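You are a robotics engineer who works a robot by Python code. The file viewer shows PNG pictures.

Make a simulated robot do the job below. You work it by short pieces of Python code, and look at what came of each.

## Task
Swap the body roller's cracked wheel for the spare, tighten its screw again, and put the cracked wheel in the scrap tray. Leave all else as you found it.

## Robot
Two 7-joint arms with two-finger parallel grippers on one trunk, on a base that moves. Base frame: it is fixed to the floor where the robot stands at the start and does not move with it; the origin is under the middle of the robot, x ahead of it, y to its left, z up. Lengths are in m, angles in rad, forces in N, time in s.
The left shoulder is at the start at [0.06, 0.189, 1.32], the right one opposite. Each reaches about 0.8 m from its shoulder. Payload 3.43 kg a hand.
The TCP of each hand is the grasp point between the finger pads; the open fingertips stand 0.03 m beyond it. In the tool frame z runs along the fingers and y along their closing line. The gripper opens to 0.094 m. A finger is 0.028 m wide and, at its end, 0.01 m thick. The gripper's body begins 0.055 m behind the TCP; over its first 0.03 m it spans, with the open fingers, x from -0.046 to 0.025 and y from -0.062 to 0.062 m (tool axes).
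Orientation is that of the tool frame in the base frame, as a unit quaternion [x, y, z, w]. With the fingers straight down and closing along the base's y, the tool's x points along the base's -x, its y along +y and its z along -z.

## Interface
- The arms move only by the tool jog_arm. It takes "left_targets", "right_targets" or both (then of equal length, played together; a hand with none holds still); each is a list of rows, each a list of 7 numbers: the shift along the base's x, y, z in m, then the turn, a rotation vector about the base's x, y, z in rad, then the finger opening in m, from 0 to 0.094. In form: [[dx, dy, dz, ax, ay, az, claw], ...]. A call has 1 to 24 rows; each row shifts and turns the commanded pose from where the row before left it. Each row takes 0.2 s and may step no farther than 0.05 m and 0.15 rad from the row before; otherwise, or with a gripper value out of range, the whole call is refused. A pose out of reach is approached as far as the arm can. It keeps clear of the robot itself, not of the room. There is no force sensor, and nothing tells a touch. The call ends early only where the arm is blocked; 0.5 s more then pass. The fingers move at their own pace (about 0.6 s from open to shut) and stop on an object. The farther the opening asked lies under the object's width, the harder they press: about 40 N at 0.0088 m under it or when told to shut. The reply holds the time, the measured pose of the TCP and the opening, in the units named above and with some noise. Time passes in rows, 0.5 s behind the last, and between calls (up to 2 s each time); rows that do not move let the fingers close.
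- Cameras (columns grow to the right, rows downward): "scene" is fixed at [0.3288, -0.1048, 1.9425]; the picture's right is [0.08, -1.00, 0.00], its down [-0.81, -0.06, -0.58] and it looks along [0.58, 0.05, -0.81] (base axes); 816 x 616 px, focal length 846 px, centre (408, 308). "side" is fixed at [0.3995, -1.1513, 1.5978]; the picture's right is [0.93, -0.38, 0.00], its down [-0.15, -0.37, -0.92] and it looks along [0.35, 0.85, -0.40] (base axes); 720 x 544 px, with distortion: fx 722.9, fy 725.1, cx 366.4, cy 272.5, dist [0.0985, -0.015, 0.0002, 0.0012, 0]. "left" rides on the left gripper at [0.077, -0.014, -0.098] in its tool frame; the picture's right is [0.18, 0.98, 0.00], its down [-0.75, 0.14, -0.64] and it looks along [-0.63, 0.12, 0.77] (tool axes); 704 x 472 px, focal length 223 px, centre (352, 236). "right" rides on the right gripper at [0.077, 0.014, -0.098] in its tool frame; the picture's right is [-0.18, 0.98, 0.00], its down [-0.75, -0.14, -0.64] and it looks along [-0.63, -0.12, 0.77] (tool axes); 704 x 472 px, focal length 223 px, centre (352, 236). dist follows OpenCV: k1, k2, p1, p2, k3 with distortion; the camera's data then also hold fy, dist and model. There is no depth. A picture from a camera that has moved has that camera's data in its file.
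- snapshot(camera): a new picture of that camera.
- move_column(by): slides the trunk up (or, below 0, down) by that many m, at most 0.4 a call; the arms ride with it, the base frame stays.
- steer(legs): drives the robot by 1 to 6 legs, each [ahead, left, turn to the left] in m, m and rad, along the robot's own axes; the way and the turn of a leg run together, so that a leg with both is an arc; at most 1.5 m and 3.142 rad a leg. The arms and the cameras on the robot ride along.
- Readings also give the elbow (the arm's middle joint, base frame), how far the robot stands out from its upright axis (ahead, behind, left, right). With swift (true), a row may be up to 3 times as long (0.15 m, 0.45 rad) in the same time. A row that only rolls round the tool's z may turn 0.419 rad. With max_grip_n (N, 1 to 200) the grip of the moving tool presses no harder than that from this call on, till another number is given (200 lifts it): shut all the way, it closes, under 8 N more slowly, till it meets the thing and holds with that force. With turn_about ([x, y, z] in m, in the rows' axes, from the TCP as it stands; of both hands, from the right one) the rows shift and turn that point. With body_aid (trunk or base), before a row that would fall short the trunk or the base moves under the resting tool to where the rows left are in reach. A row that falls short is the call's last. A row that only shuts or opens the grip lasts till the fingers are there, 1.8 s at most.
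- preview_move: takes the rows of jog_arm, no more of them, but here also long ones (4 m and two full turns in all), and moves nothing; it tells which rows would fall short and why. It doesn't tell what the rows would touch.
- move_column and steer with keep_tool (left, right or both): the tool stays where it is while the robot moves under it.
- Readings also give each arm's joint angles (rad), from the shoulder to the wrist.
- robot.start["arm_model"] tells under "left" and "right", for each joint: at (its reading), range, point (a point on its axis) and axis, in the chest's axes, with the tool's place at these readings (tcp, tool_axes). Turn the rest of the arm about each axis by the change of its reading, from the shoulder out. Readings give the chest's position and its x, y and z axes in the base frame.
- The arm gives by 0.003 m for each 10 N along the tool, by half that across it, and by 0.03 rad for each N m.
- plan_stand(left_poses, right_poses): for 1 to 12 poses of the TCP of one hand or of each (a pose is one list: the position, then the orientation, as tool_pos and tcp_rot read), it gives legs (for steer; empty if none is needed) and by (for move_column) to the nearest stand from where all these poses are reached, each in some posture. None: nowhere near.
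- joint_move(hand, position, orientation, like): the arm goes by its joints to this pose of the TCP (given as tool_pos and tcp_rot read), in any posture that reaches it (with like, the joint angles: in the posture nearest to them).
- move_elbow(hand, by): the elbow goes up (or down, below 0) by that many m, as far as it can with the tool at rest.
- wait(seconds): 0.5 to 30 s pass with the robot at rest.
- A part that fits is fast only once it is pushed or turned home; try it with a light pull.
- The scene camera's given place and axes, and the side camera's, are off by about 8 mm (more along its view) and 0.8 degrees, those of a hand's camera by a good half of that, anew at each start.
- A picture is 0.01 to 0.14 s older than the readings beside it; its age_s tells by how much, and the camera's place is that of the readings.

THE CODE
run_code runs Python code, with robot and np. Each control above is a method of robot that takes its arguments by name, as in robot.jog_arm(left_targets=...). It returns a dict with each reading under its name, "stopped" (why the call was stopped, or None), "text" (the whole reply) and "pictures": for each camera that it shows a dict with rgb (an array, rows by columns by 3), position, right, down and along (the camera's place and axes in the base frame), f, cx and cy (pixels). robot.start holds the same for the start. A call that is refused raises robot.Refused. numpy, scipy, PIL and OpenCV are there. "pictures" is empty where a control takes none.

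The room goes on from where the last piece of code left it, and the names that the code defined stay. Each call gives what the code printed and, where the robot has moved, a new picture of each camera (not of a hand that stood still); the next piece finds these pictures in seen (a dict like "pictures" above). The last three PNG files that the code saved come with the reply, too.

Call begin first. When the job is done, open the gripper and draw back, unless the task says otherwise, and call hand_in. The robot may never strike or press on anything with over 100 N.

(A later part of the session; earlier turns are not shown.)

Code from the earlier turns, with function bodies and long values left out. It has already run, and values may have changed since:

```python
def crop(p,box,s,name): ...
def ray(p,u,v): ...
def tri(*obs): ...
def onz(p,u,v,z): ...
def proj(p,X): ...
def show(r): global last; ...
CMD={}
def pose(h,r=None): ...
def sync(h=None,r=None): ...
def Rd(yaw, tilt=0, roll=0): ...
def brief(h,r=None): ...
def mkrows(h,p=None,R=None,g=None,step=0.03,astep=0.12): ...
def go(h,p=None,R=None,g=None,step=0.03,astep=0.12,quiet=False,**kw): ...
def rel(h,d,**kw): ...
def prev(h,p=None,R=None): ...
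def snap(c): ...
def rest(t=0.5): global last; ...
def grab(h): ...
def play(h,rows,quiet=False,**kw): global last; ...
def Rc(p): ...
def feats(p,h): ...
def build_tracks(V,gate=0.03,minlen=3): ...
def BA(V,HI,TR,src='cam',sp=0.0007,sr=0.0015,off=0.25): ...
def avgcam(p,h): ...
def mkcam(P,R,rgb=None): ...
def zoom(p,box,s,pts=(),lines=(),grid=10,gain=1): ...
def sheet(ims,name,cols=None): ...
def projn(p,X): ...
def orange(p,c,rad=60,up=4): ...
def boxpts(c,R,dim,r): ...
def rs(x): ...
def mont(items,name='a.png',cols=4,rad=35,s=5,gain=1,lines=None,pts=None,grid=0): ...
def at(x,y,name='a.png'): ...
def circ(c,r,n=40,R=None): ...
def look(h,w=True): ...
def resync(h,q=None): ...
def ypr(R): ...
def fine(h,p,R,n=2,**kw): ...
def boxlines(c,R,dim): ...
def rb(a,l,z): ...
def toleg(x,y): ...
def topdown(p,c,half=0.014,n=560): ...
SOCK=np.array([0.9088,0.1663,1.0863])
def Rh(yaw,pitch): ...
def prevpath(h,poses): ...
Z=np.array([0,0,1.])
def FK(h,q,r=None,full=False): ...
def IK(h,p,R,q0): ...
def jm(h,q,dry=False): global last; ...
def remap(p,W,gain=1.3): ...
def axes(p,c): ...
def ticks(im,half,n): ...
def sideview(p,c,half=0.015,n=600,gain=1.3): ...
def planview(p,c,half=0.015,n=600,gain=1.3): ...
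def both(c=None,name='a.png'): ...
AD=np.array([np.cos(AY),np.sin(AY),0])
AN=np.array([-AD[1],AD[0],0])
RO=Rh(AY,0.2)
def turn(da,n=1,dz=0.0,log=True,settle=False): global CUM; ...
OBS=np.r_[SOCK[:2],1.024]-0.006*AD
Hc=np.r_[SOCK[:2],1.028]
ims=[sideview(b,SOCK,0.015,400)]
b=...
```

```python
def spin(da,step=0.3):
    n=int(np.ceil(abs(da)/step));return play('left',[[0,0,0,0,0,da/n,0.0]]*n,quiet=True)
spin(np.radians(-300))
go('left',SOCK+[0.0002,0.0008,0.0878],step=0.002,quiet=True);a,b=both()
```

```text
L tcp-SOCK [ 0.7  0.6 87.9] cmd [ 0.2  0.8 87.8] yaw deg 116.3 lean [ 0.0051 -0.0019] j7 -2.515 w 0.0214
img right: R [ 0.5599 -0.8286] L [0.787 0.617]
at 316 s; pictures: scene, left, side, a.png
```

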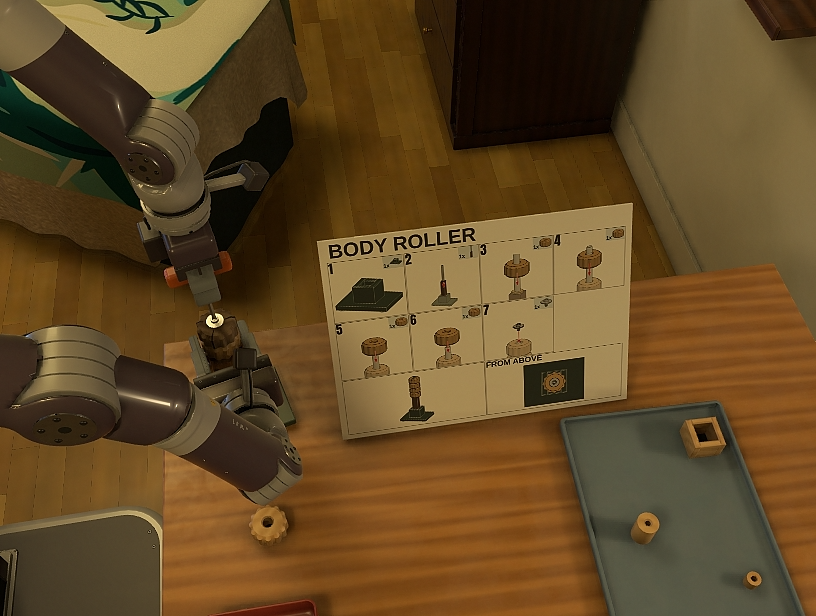

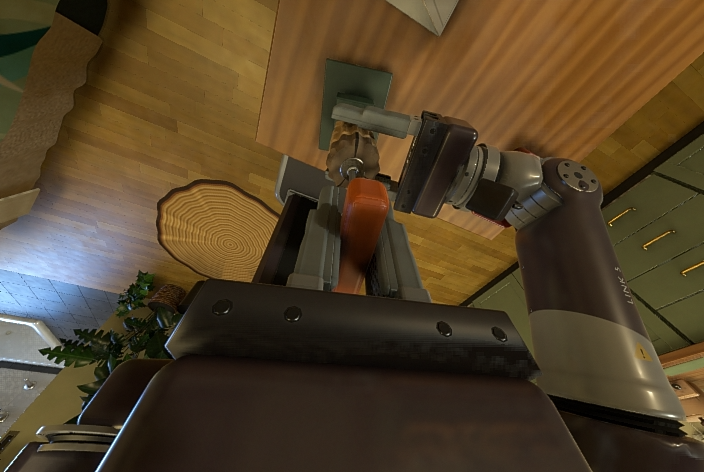

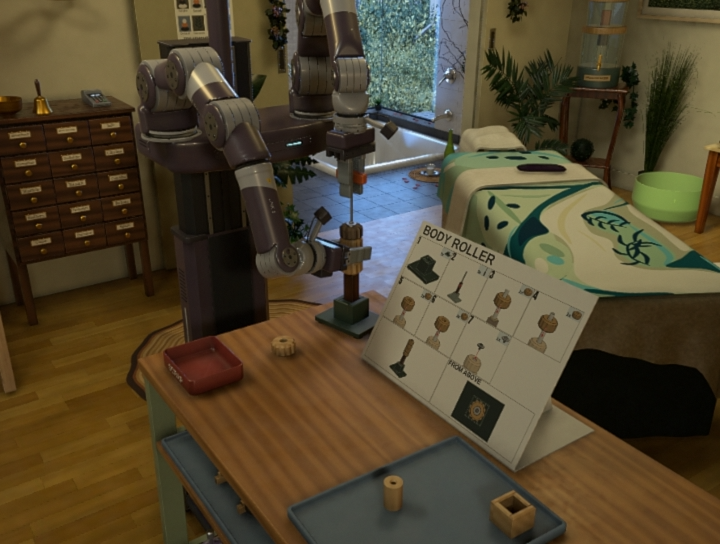

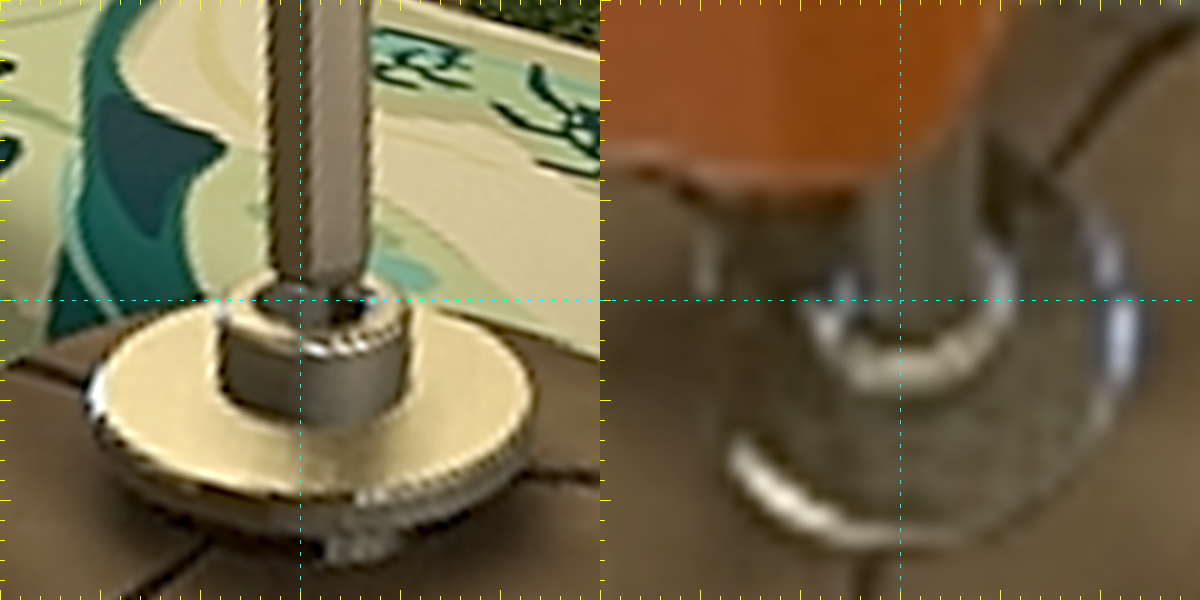

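```python
go('left',SOCK+[-0.0001,0.0008,0.0808],step=0.0015,quiet=True);a,b=both(name=None);ims=[sideview(b,SOCK,0.015,400)]
if (a['tp']-SOCK)[2]<0.084:
    for i in range(5):
        turn(np.radians(309/5),8,dz=0.00017);a,b=both(name=None);ims.append(sideview(b,SOCK,0.015,400))
sheet(ims,'a.png',3)
```

```text
L tcp-SOCK [ 0.6  0.4 83.3] cmd [-0.1  0.8 80.8] yaw deg 116.3 lean [ 0.0055 -0.0001] j7 -2.512 w 0.0214
cum 361.8 lagL -0.002 j1+j7 -1.846 dz 2.4 xy [-0.1  0.5] wL 0.0214 | rotR -0.000 wR 0.0528
L tcp-SOCK [ 0.5 -0.3 83.2] cmd [-0.1  0.8 81. ] yaw deg 177.7 lean [0.0041 0.0021] j7 -1.445 w 0.0214
cum 423.6 lagL -0.002 j1+j7 -0.765 dz 2.5 xy [-0.5  0.3] wL 0.0214 | rotR -0.000 wR 0.0528
L tcp-SOCK [-0.5  0.3 83.2] cmd [-0.1  0.8 81.1] yaw deg -120.5 lean [ 0.0035 -0.0007] j7 -0.367 w 0.0214
cum 485.4 lagL -0.006 j1+j7 0.306 dz 2.4 xy [0. 0.] wL 0.0214 | rotR 0.001 wR 0.0528
L tcp-SOCK [ 0.5 -0.3 83.6] cmd [-0.1  0.8 81.3] yaw deg -58.9 lean [-0.0007  0.0005] j7 0.7 w 0.0214
cum 547.2 lagL 0.000 j1+j7 1.391 dz 2.4 xy [-0.3  0.5] wL 0.0214 | rotR -0.000 wR 0.0528
L tcp-SOCK [-0.1  0.7 83.8] cmd [-0.1  0.8 81.5] yaw deg 3.0 lean [ 0.0021 -0.0009] j7 1.789 w 0.0214
cum 609.0 lagL -0.007 j1+j7 2.468 dz 1.3 xy [-0.3 -1.4] wL 0.0214 | rotR -0.000 wR 0.0528
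L tcp-SOCK [-0.  -0.6 83.2] cmd [-0.1  0.8 81.7] yaw deg 64.6 lean [ 0.0056 -0.0036] j7 2.868 w 0.0214
at 330 s; pictures: scene, left, side, a.png
```

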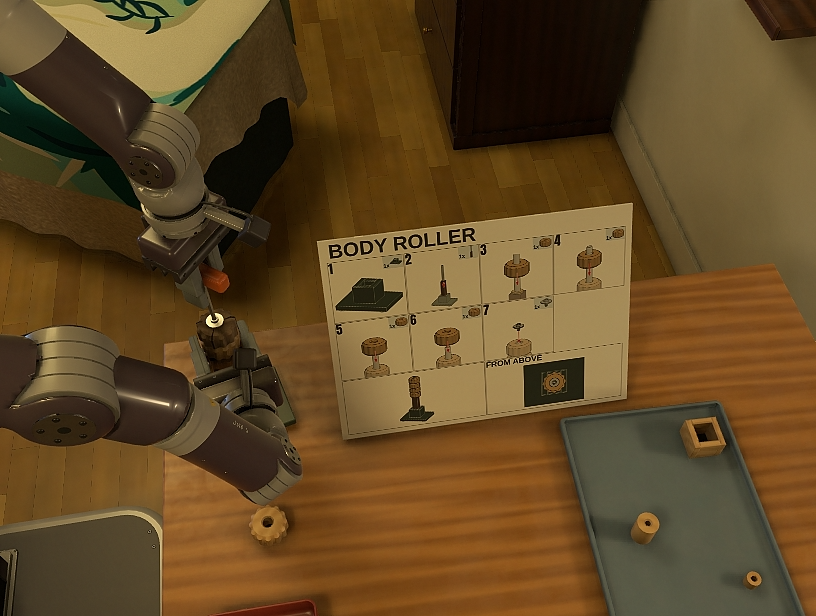

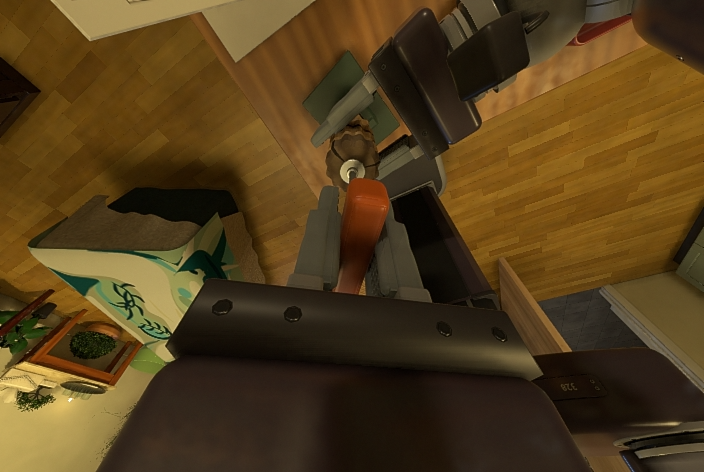

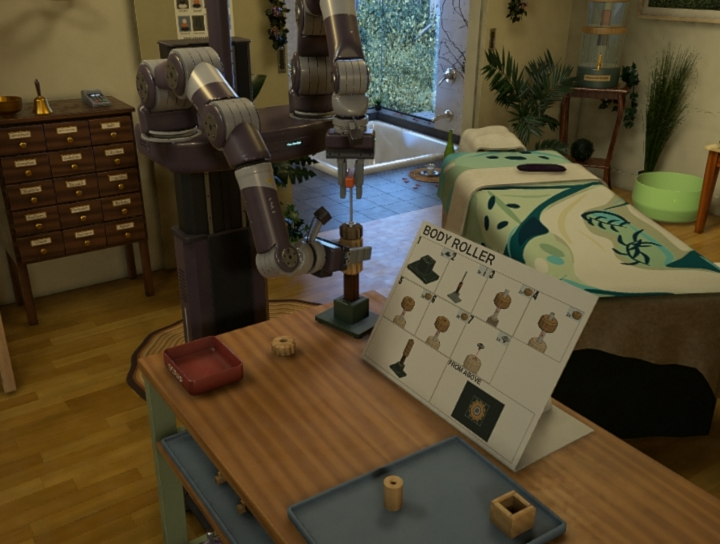

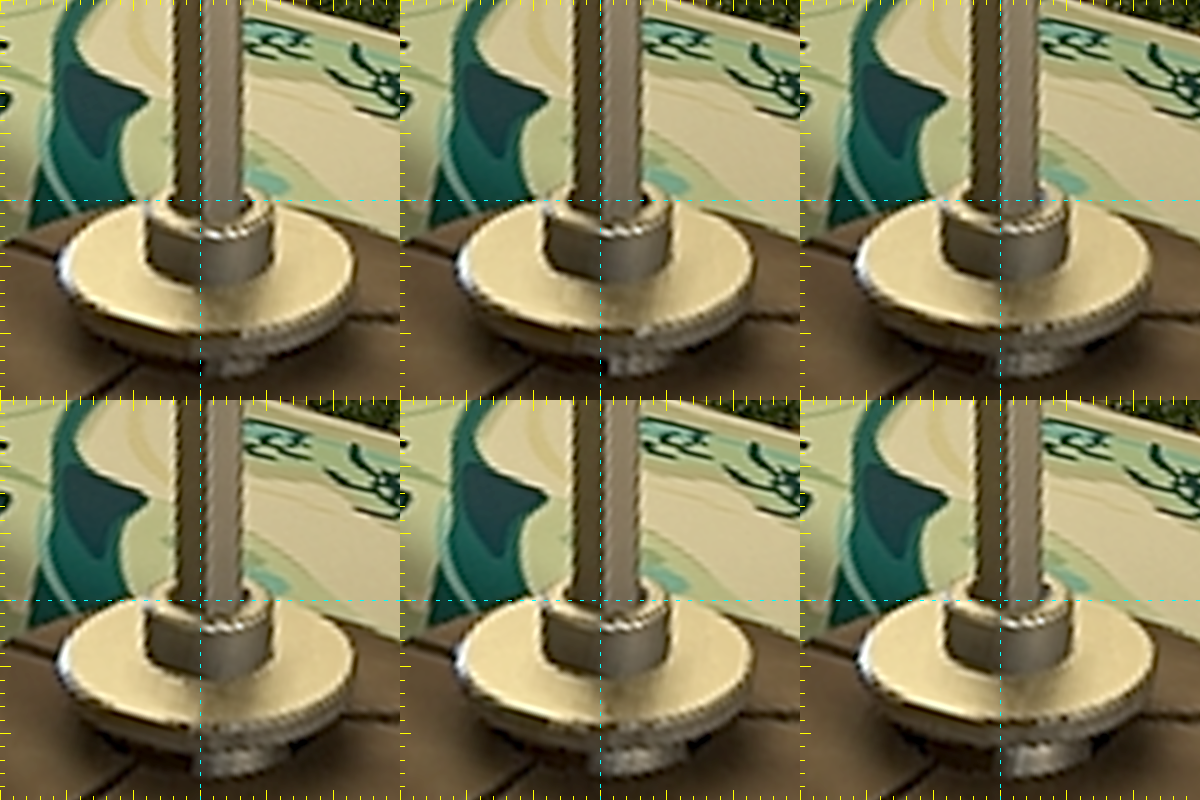

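```python
turn(np.radians(-9));ims=[]
for d in (0.004,0.003,0.004):
    rel('left',[0,0,d],step=0.0015,quiet=True);a,b=both(name=None);ims.append(sideview(b,SOCK,0.015,400))
sheet(ims,'a.png',3)
```

```text
cum 600.0 lagL 0.001 j1+j7 2.313 dz 1.3 xy [ 0.  -1.4] wL 0.0214 | rotR -0.000 wR 0.0528
L tcp-SOCK [ 0.5 -0.4 83.5] cmd [-0.1  0.8 85.7] yaw deg 55.9 lean [-0.0023 -0.0011] j7 2.705 w 0.0214
L tcp-SOCK [ 0.6  0.2 86.8] cmd [-0.1  0.8 88.7] yaw deg 55.9 lean [-0.003  -0.0032] j7 2.704 w 0.0214
L tcp-SOCK [ 1.1  0.2 90.8] cmd [-0.1  0.8 92.7] yaw deg 56.0 lean [-0.0026 -0.0023] j7 2.702 w 0.0214
at 335 s; pictures: scene, left, side, a.png
```

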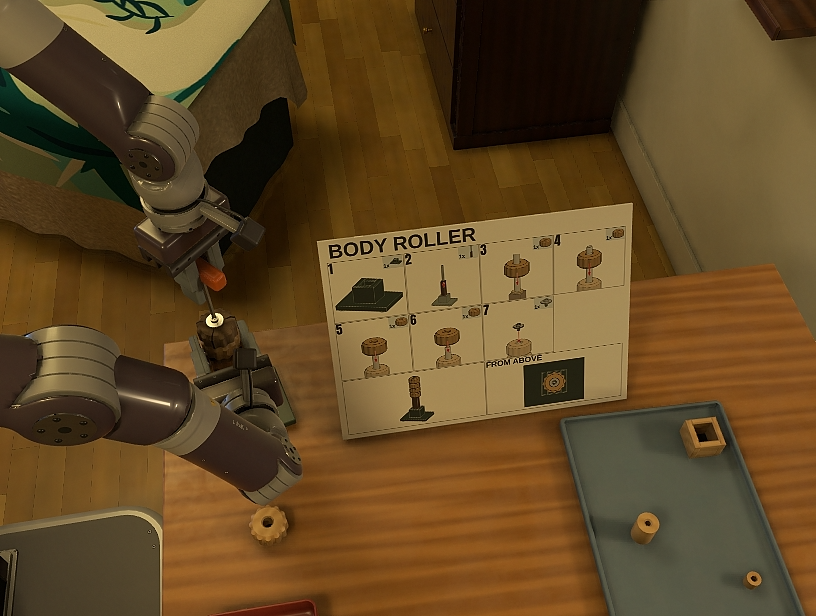

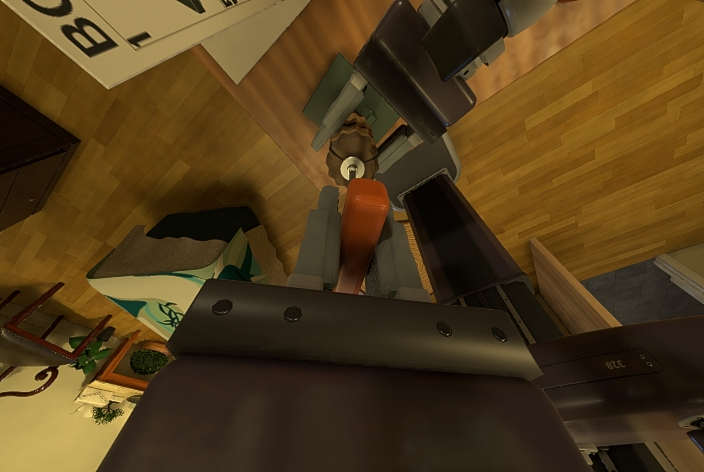

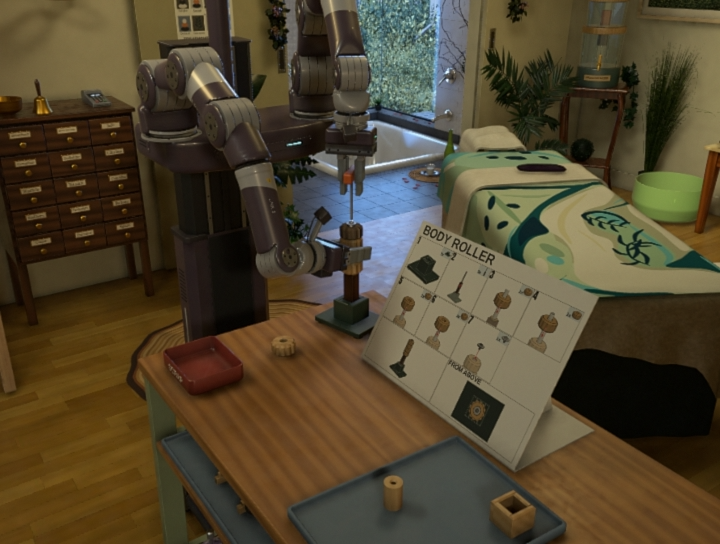

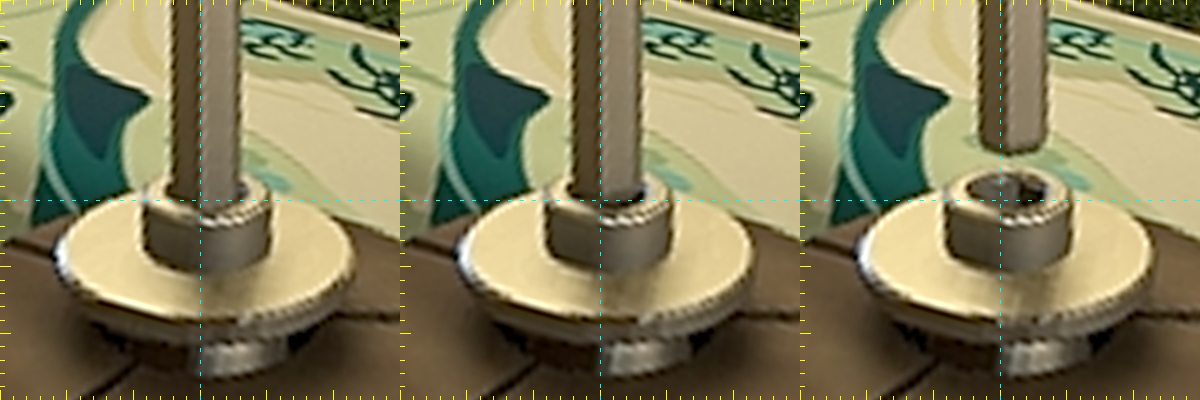

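```python
rel('left',[0,0,0.003],quiet=True)
spin(np.radians(-300))
go('left',SOCK+[-0.0001,0.0008,0.0888],step=0.002,quiet=True);a,b=both()
```

```text
L tcp-SOCK [ 0.7  0.  87.6] cmd [-0.1  0.8 88.8] yaw deg 116.1 lean [0.0043 0.0039] j7 -2.52 w 0.0214
img right: R [ 0.5608 -0.8279] L [0.7941 0.6078]
at 341 s; pictures: scene, left, side, a.png
```

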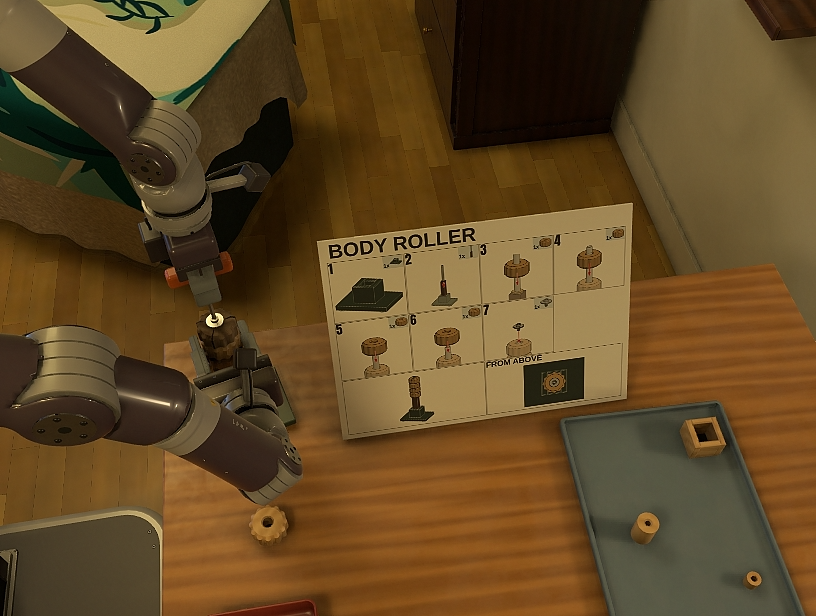

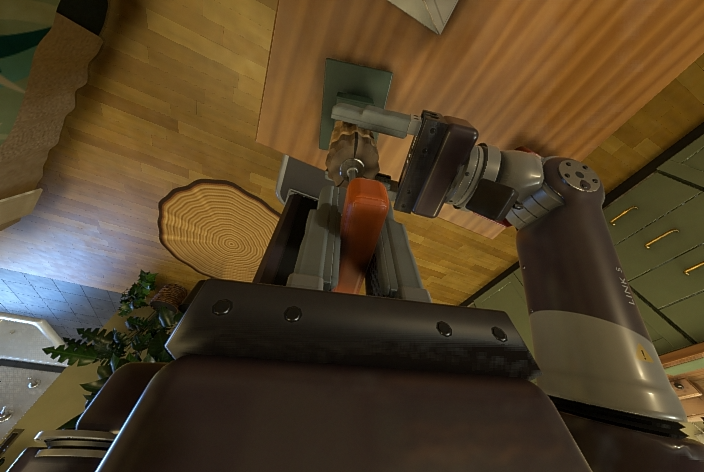

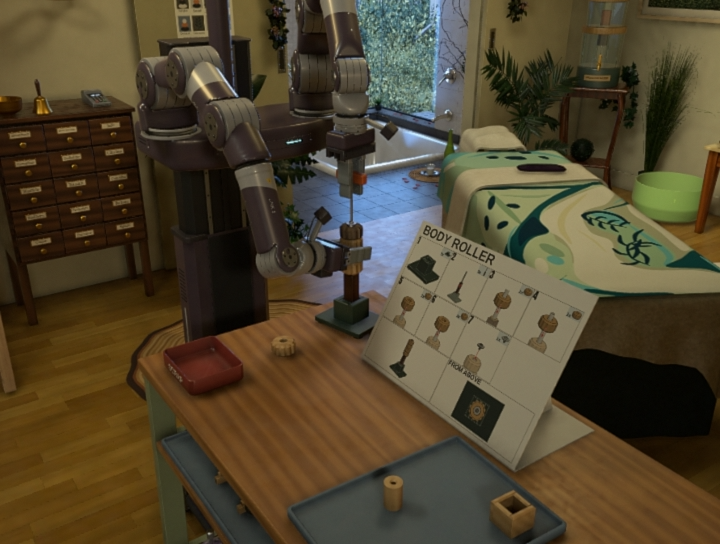

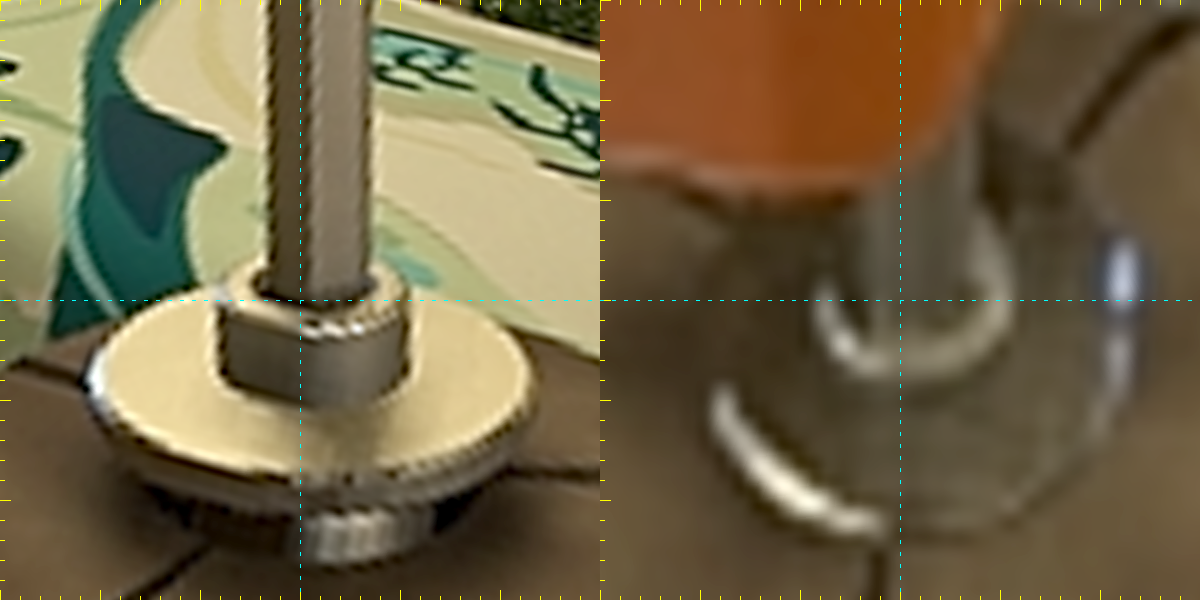

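```python
go('left',SOCK+[-0.0002,0.0009,0.0828],step=0.0015,quiet=True);a,b=both(name=None);ims=[sideview(b,SOCK,0.015,350)]
if (a['tp']-SOCK)[2]<0.085:
    for i in range(4):
        turn(np.radians(309/4),10,dz=0.0002);a,b=both(name=None);ims.append(sideview(b,SOCK,0.015,350))
    turn(np.radians(-9))
    for d in (0.004,0.003,0.003):
        rel('left',[0,0,d],step=0.0015,quiet=True);a,b=both(name=None);ims.append(sideview(b,SOCK,0.015,350))
sheet(ims,'a.png',4)
```

```text
L tcp-SOCK [-0.7  0.1 83.6] cmd [-0.2  0.9 82.8] yaw deg 116.1 lean [0.0062 0.0028] j7 -2.519 w 0.0214
cum 677.3 lagL -0.003 j1+j7 -1.576 dz 0.8 xy [-0.9  0.4] wL 0.0214 | rotR 0.001 wR 0.0528
L tcp-SOCK [-0.5  0.9 83.4] cmd [-0.2  0.9 83. ] yaw deg -167.0 lean [0.0059 0.0014] j7 -1.175 w 0.0214
cum 754.5 lagL -0.012 j1+j7 -0.235 dz 0.8 xy [-0.5  0.6] wL 0.0214 | rotR 0.001 wR 0.0528
L tcp-SOCK [-0.7  0.9 84.3] cmd [-0.2  0.9 83.2] yaw deg -90.1 lean [ 0.0006 -0.0033] j7 0.161 w 0.0214
cum 831.8 lagL -0.011 j1+j7 1.106 dz 1.2 xy [ 0.  -0.3] wL 0.0214 | rotR 0.001 wR 0.0528
L tcp-SOCK [ 0.6 -0.  84.8] cmd [-0.2  0.9 83.4] yaw deg -12.9 lean [-0.0017  0.0012] j7 1.499 w 0.0214
cum 909.0 lagL -0.013 j1+j7 2.461 dz 0.5 xy [-0.2  0.4] wL 0.0214 | rotR 0.001 wR 0.0528
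L tcp-SOCK [ 0.1  0.5 83.5] cmd [-0.2  0.9 83.6] yaw deg 64.3 lean [0.0033 0.0023] j7 2.861 w 0.0214
cum 900.0 lagL -0.005 j1+j7 2.308 dz 0.5 xy [ 1.2 -0.4] wL 0.0214 | rotR -0.000 wR 0.0528
L tcp-SOCK [ 0.7  0.4 83.7] cmd [-0.2  0.9 87.6] yaw deg 55.6 lean [ 0.0035 -0.0027] j7 2.707 w 0.0214
L tcp-SOCK [ 0.9  0.3 88.1] cmd [-0.2  0.9 90.6] yaw deg 55.7 lean [0.0015 0.0002] j7 2.705 w 0.0214
L tcp-SOCK [ 0.3  0.8 91.2] cmd [-0.2  0.9 93.6] yaw deg 55.6 lean [ 0.0023 -0.0006] j7 2.705 w 0.0214
at 359 s; pictures: scene, left, side, a.png
```

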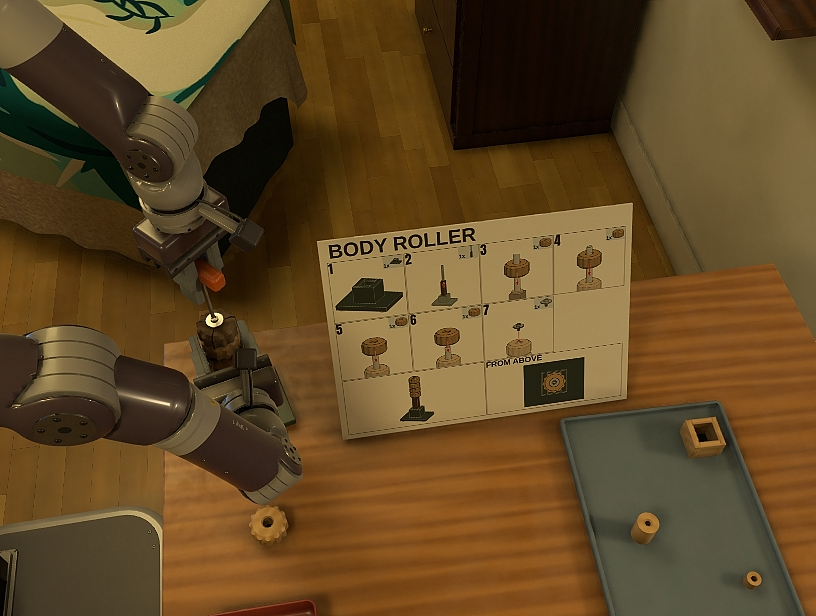

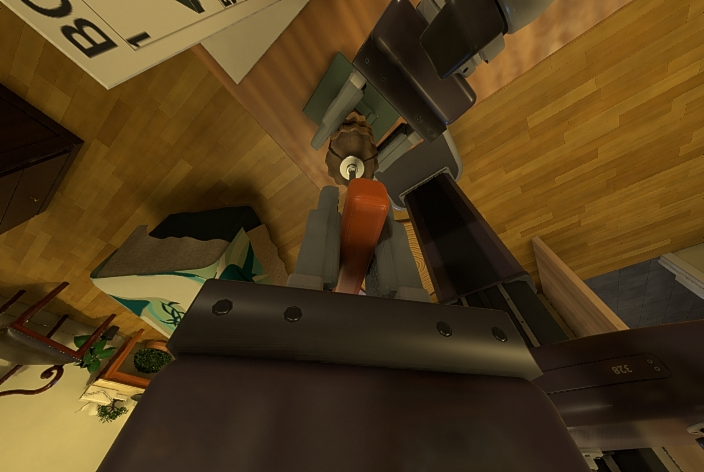

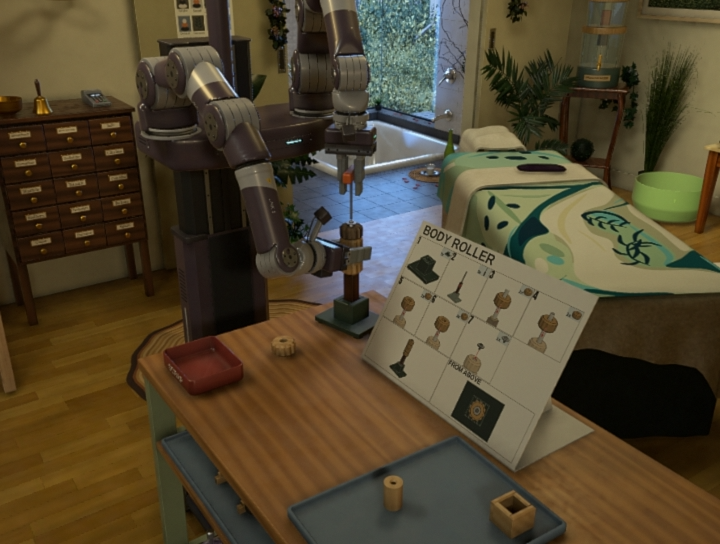

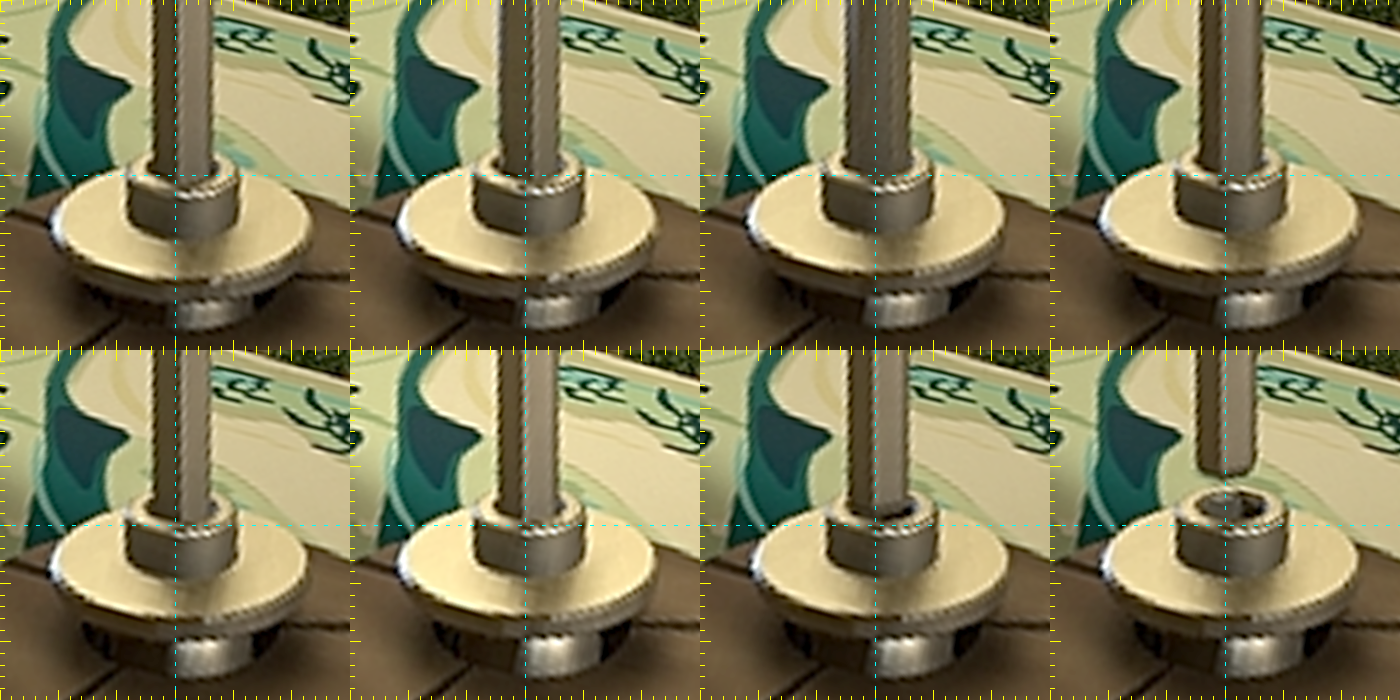

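```python
def zoff():
    a=look('left');return (a['tp']-CMD['left'][0])[2]
rel('left',[0,0,0.004],quiet=True)
spin(np.radians(-300));dz=zoff();print(dz)
go('left',SOCK+[-0.0002,0.0009,0.0890-dz],step=0.002,quiet=True);a,b=both()
```

```text
-0.002572874936559666
L tcp-SOCK [ 0.7  1.2 89.5] cmd [-0.2  0.9 91.6] yaw deg 115.6 lean [0.0055 0.0001] j7 -2.525 w 0.0214
img right: R [ 0.559  -0.8291] L [0.793  0.6092]
at 366 s; pictures: scene, left, side, a.png
```

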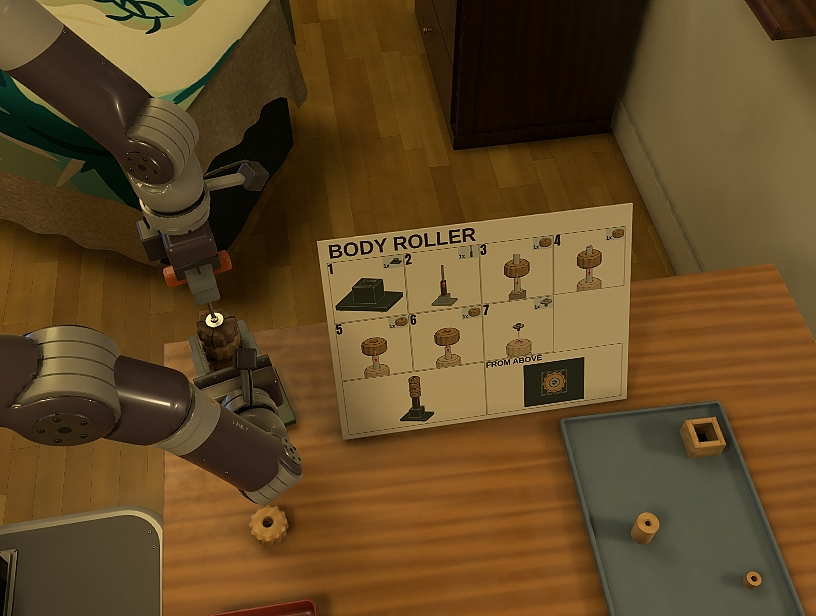

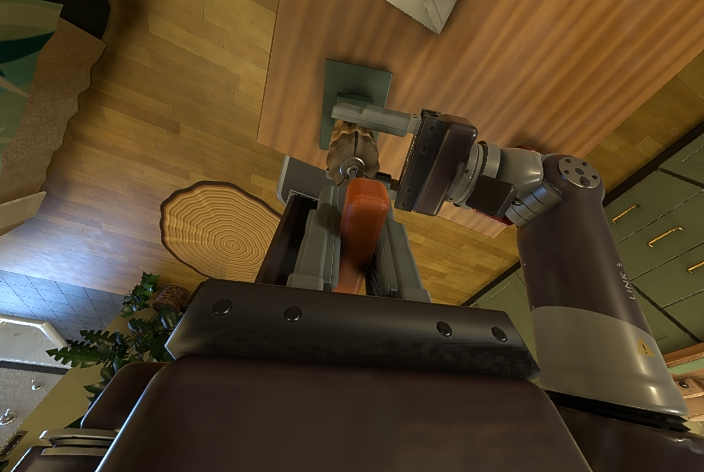

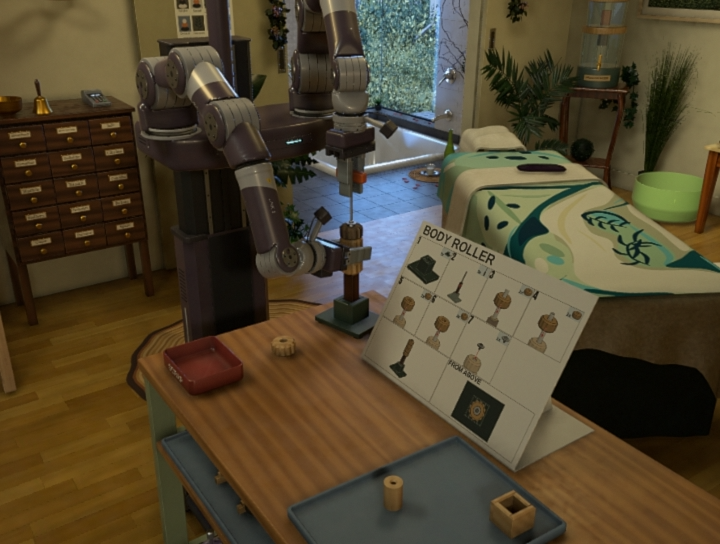

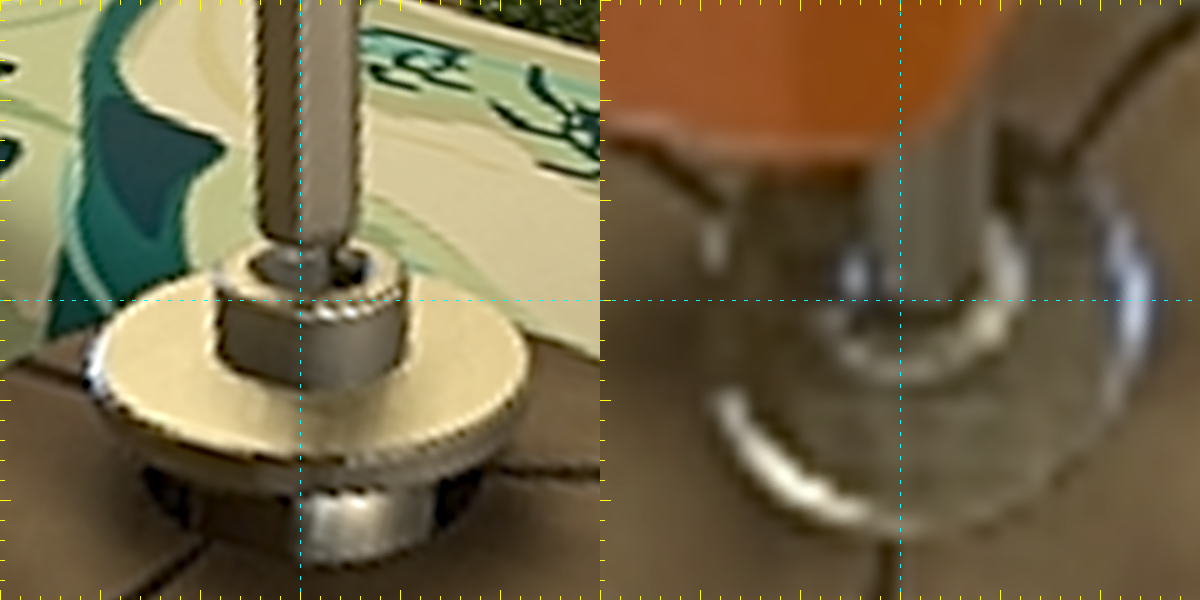

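```python
def stroke_out(zseat):
    ims=[]
    a,b=both(name=None);ims.append(sideview(b,SOCK+0.003*Z,0.015,350))
    if (a['tp']-SOCK)[2]<zseat:
        for i in range(4):
            turn(np.radians(309/4),10,dz=0.0002);a,b=both(name=None);ims.append(sideview(b,SOCK+0.003*Z,0.015,350))
        turn(np.radians(-9))
        for d in (0.004,0.003,0.003):
            rel('left',[0,0,d],step=0.0015,quiet=True);a,b=both(name=None);ims.append(sideview(b,SOCK+0.003*Z,0.015,350))
    sheet(ims,'a.png',4)
rel('left',[-0.0002,-0.0002,-0.0072],step=0.0015,quiet=True);stroke_out(0.0856)
```

```text
L tcp-SOCK [-0.3  0.6 84. ] cmd [-0.4  0.7 84.4] yaw deg 115.6 lean [0.0059 0.001 ] j7 -2.525 w 0.0214
cum 977.3 lagL -0.007 j1+j7 -1.583 dz -0.6 xy [-0.7 -0.6] wL 0.0214 | rotR 0.001 wR 0.0528
L tcp-SOCK [-0.7  0.6 84.3] cmd [-0.4  0.7 84.6] yaw deg -167.2 lean [0.004  0.0051] j7 -1.183 w 0.0214
cum 1054.5 lagL -0.010 j1+j7 -0.234 dz -0.6 xy [-0.6  0. ] wL 0.0214 | rotR -0.002 wR 0.0528
L tcp-SOCK [-0.6  0.8 85. ] cmd [-0.4  0.7 84.8] yaw deg -90.1 lean [ 0.0041 -0.0037] j7 0.164 w 0.0214
cum 1131.8 lagL -0.011 j1+j7 1.110 dz 0.8 xy [-0.2 -0.4] wL 0.0214 | rotR -0.002 wR 0.0528
L tcp-SOCK [-0.5  0.1 85.3] cmd [-0.4  0.7 85. ] yaw deg -12.9 lean [ 0.001  -0.0055] j7 1.506 w 0.0214
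cum 1209.0 lagL -0.013 j1+j7 2.452 dz 1.0 xy [1.  1.3] wL 0.0214 | rotR -0.001 wR 0.0528
L tcp-SOCK [ 1.4  0.9 85.6] cmd [-0.4  0.7 85.2] yaw deg 64.3 lean [-0.0014  0.0013] j7 2.847 w 0.0214
cum 1200.0 lagL -0.008 j1+j7 2.304 dz 1.0 xy [0.5 1.2] wL 0.0214 | rotR -0.001 wR 0.0528
L tcp-SOCK [ 1.2  0.5 84.8] cmd [-0.4  0.7 89.2] yaw deg 55.3 lean [ 0.0007 -0.0034] j7 2.7 w 0.0214
L tcp-SOCK [ 0.5  0.5 89.1] cmd [-0.4  0.7 92.2] yaw deg 55.3 lean [-0.0004 -0.0022] j7 2.697 w 0.0214
L tcp-SOCK [ 1.1  0.3 91.6] cmd [-0.4  0.7 95.2] yaw deg 55.3 lean [-0.0013 -0.0027] j7 2.695 w 0.0214
at 383 s; pictures: scene, left, side, a.png
```

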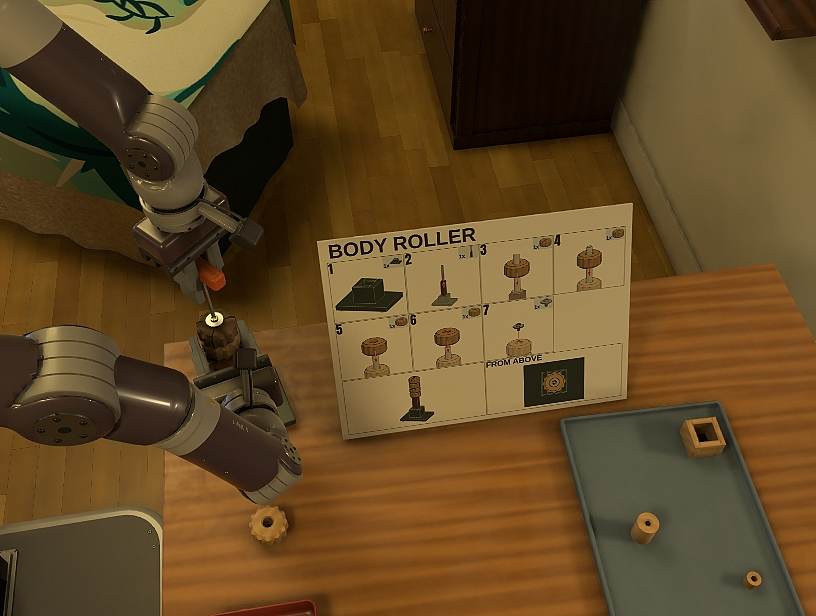

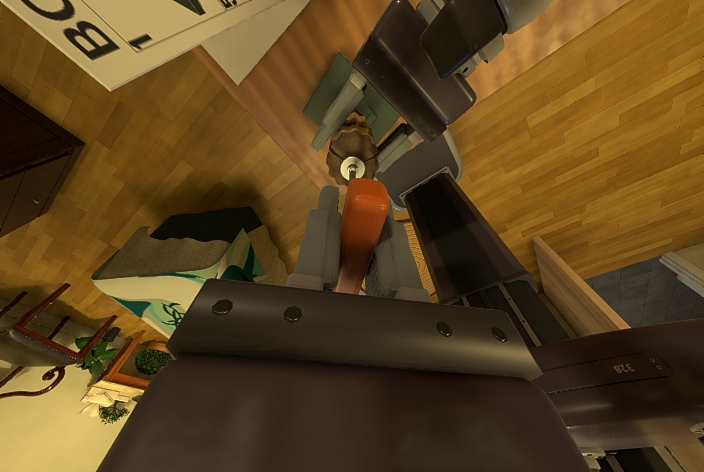

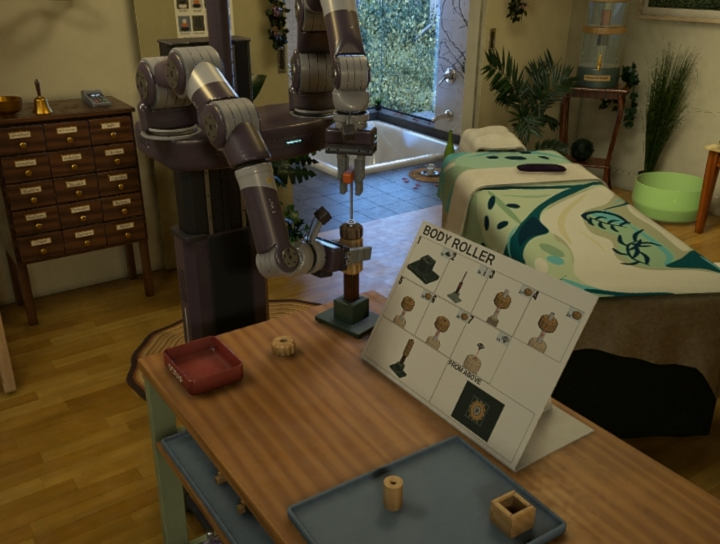

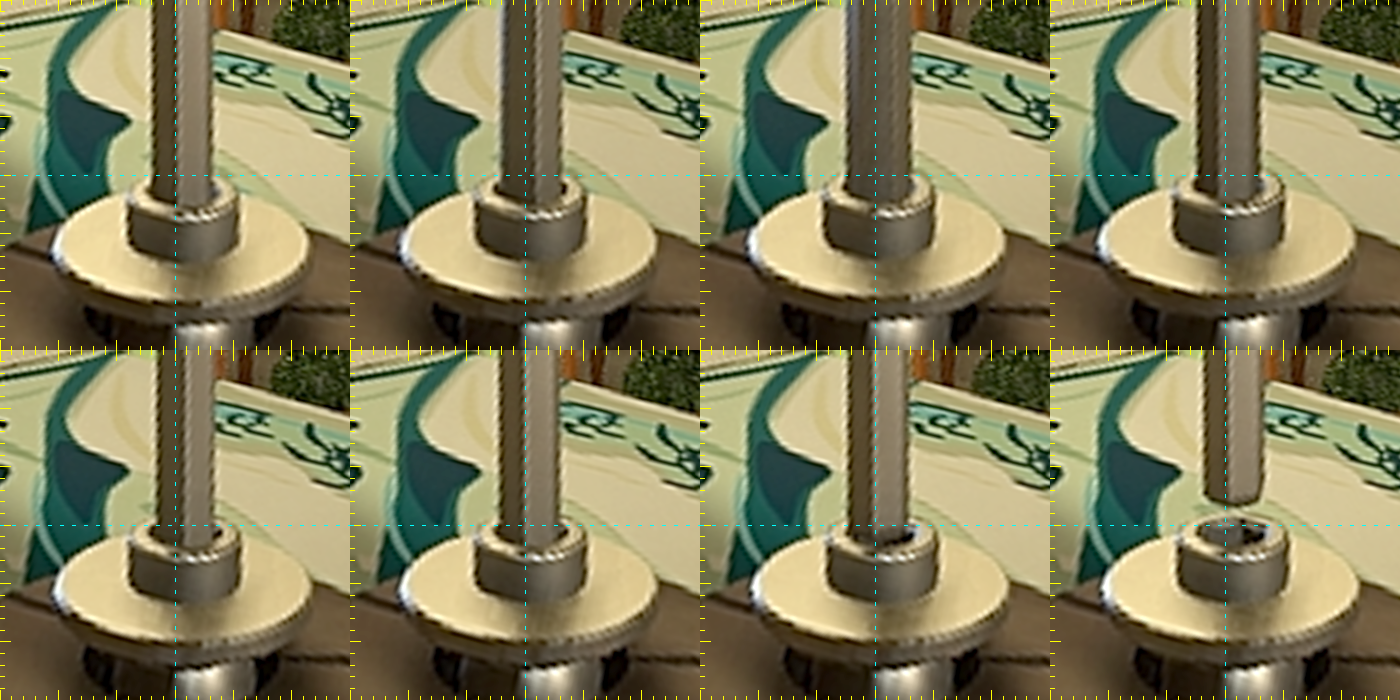

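```python
def rewind(da,hover,xy=(-0.0003,0.0008)):
    rel('left',[0,0,0.004],quiet=True)
    spin(np.radians(da));dz=zoff()
    go('left',SOCK+[xy[0],xy[1],hover-dz],step=0.002,quiet=True);return both(SOCK+0.002*Z)
a,b=rewind(-299.3,0.0897)
```

```text
L tcp-SOCK [ 1.4  1.1 90.3] cmd [-0.3  0.8 93.1] yaw deg 116.3 lean [0.0026 0.0014] j7 -2.52 w 0.0214
img right: R [ 0.5586 -0.8294] L [0.7797 0.6262]
at 390 s; pictures: scene, left, side, a.png
```

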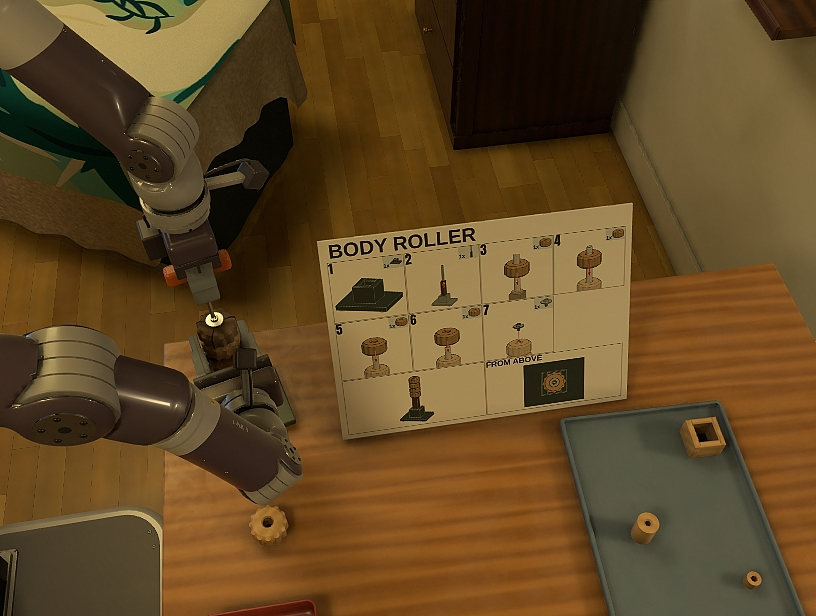

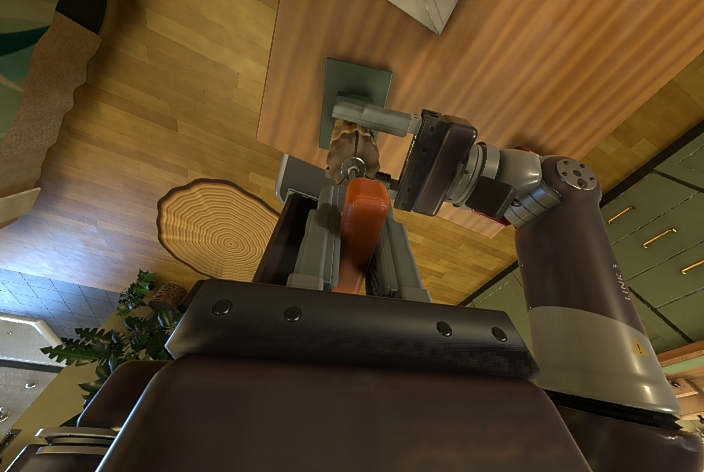

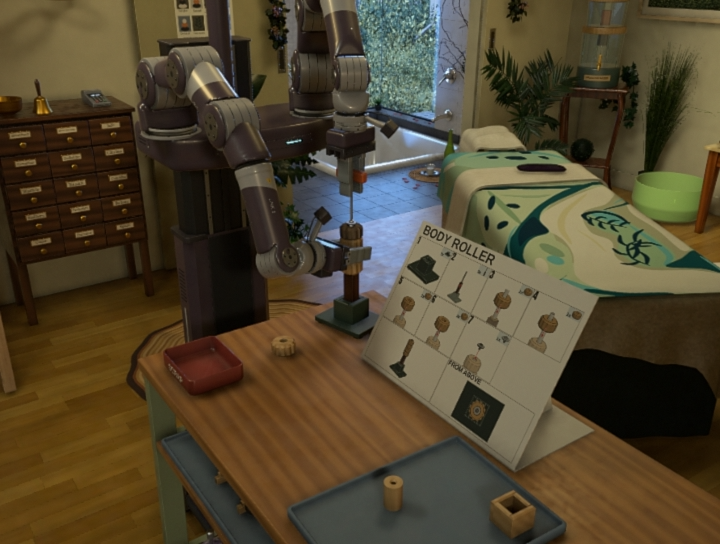

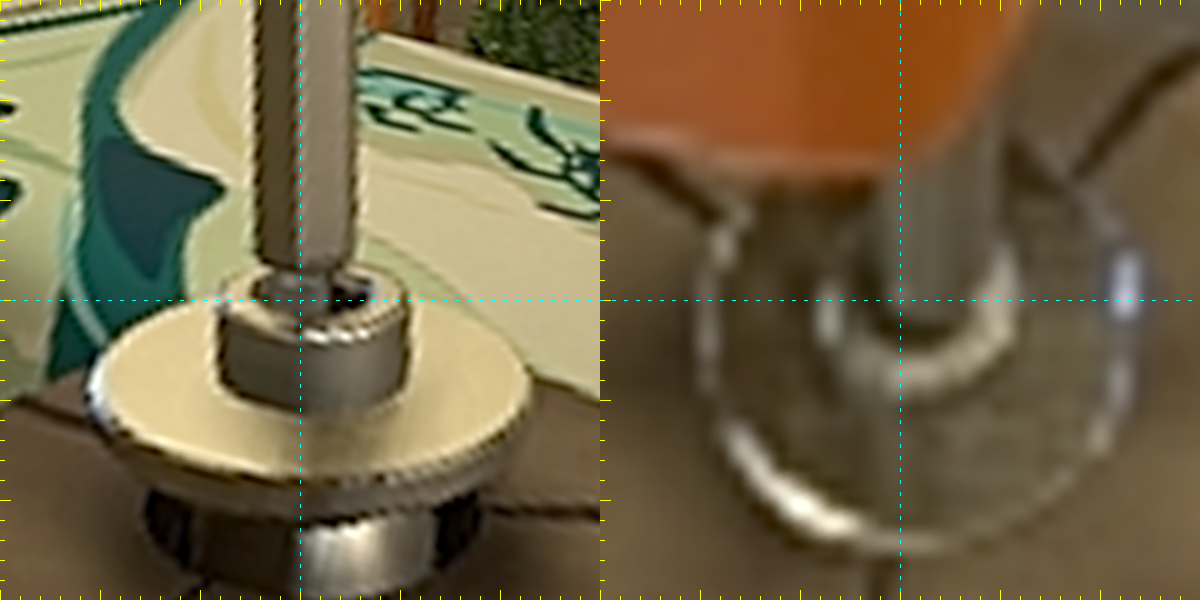

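```python
rel('left',[-0.0003,-0.0007,0],quiet=True)
rel('left',[0,0,-0.0072],step=0.0015,quiet=True);stroke_out(0.0863)
```

```text
L tcp-SOCK [-0.5 -0.3 84.9] cmd [-0.6  0.1 85.9] yaw deg 116.4 lean [0.004  0.0003] j7 -2.519 w 0.0214
cum 1277.2 lagL -0.019 j1+j7 -1.578 dz -1.0 xy [-0.3 -0.9] wL 0.0214 | rotR -0.000 wR 0.0527
L tcp-SOCK [ 0.6 -0.6 85.7] cmd [-0.6  0.1 86.1] yaw deg -167.2 lean [0.0053 0.0057] j7 -1.18 w 0.0214
cum 1354.5 lagL -0.018 j1+j7 -0.233 dz -0.3 xy [ 0.8 -1. ] wL 0.0214 | rotR -0.002 wR 0.0527
L tcp-SOCK [ 0.5 -0.7 86.2] cmd [-0.6  0.1 86.3] yaw deg -89.8 lean [-0.0007  0.0055] j7 0.161 w 0.0214
cum 1431.7 lagL -0.019 j1+j7 1.114 dz -0.3 xy [ 0.8 -0.8] wL 0.0214 | rotR 0.001 wR 0.0527
L tcp-SOCK [ 0.7 -0.3 86.3] cmd [-0.6  0.1 86.5] yaw deg -12.7 lean [0.0026 0.0036] j7 1.511 w 0.0214
cum 1509.0 lagL -0.021 j1+j7 2.459 dz -1.4 xy [-0.8  0. ] wL 0.0214 | rotR 0.001 wR 0.0527
L tcp-SOCK [ 0.9  0.7 85.6] cmd [-0.6  0.1 86.7] yaw deg 64.5 lean [0.0001 0.0014] j7 2.857 w 0.0214
cum 1500.0 lagL -0.013 j1+j7 2.314 dz -1.4 xy [-1.  -0.1] wL 0.0214 | rotR 0.003 wR 0.0527
L tcp-SOCK [ 0.5 -0.4 86.1] cmd [-0.6  0.1 90.7] yaw deg 55.7 lean [0.0034 0.0023] j7 2.709 w 0.0214
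L tcp-SOCK [-0.3 -0.2 90. ] cmd [-0.6  0.1 93.7] yaw deg 55.8 lean [0.0015 0.0016] j7 2.709 w 0.0214
L tcp-SOCK [ 0.2 -0.6 92.8] cmd [-0.6  0.1 96.7] yaw deg 55.8 lean [0.0032 0.0022] j7 2.709 w 0.0214
at 408 s; pictures: scene, left, side, a.png
```

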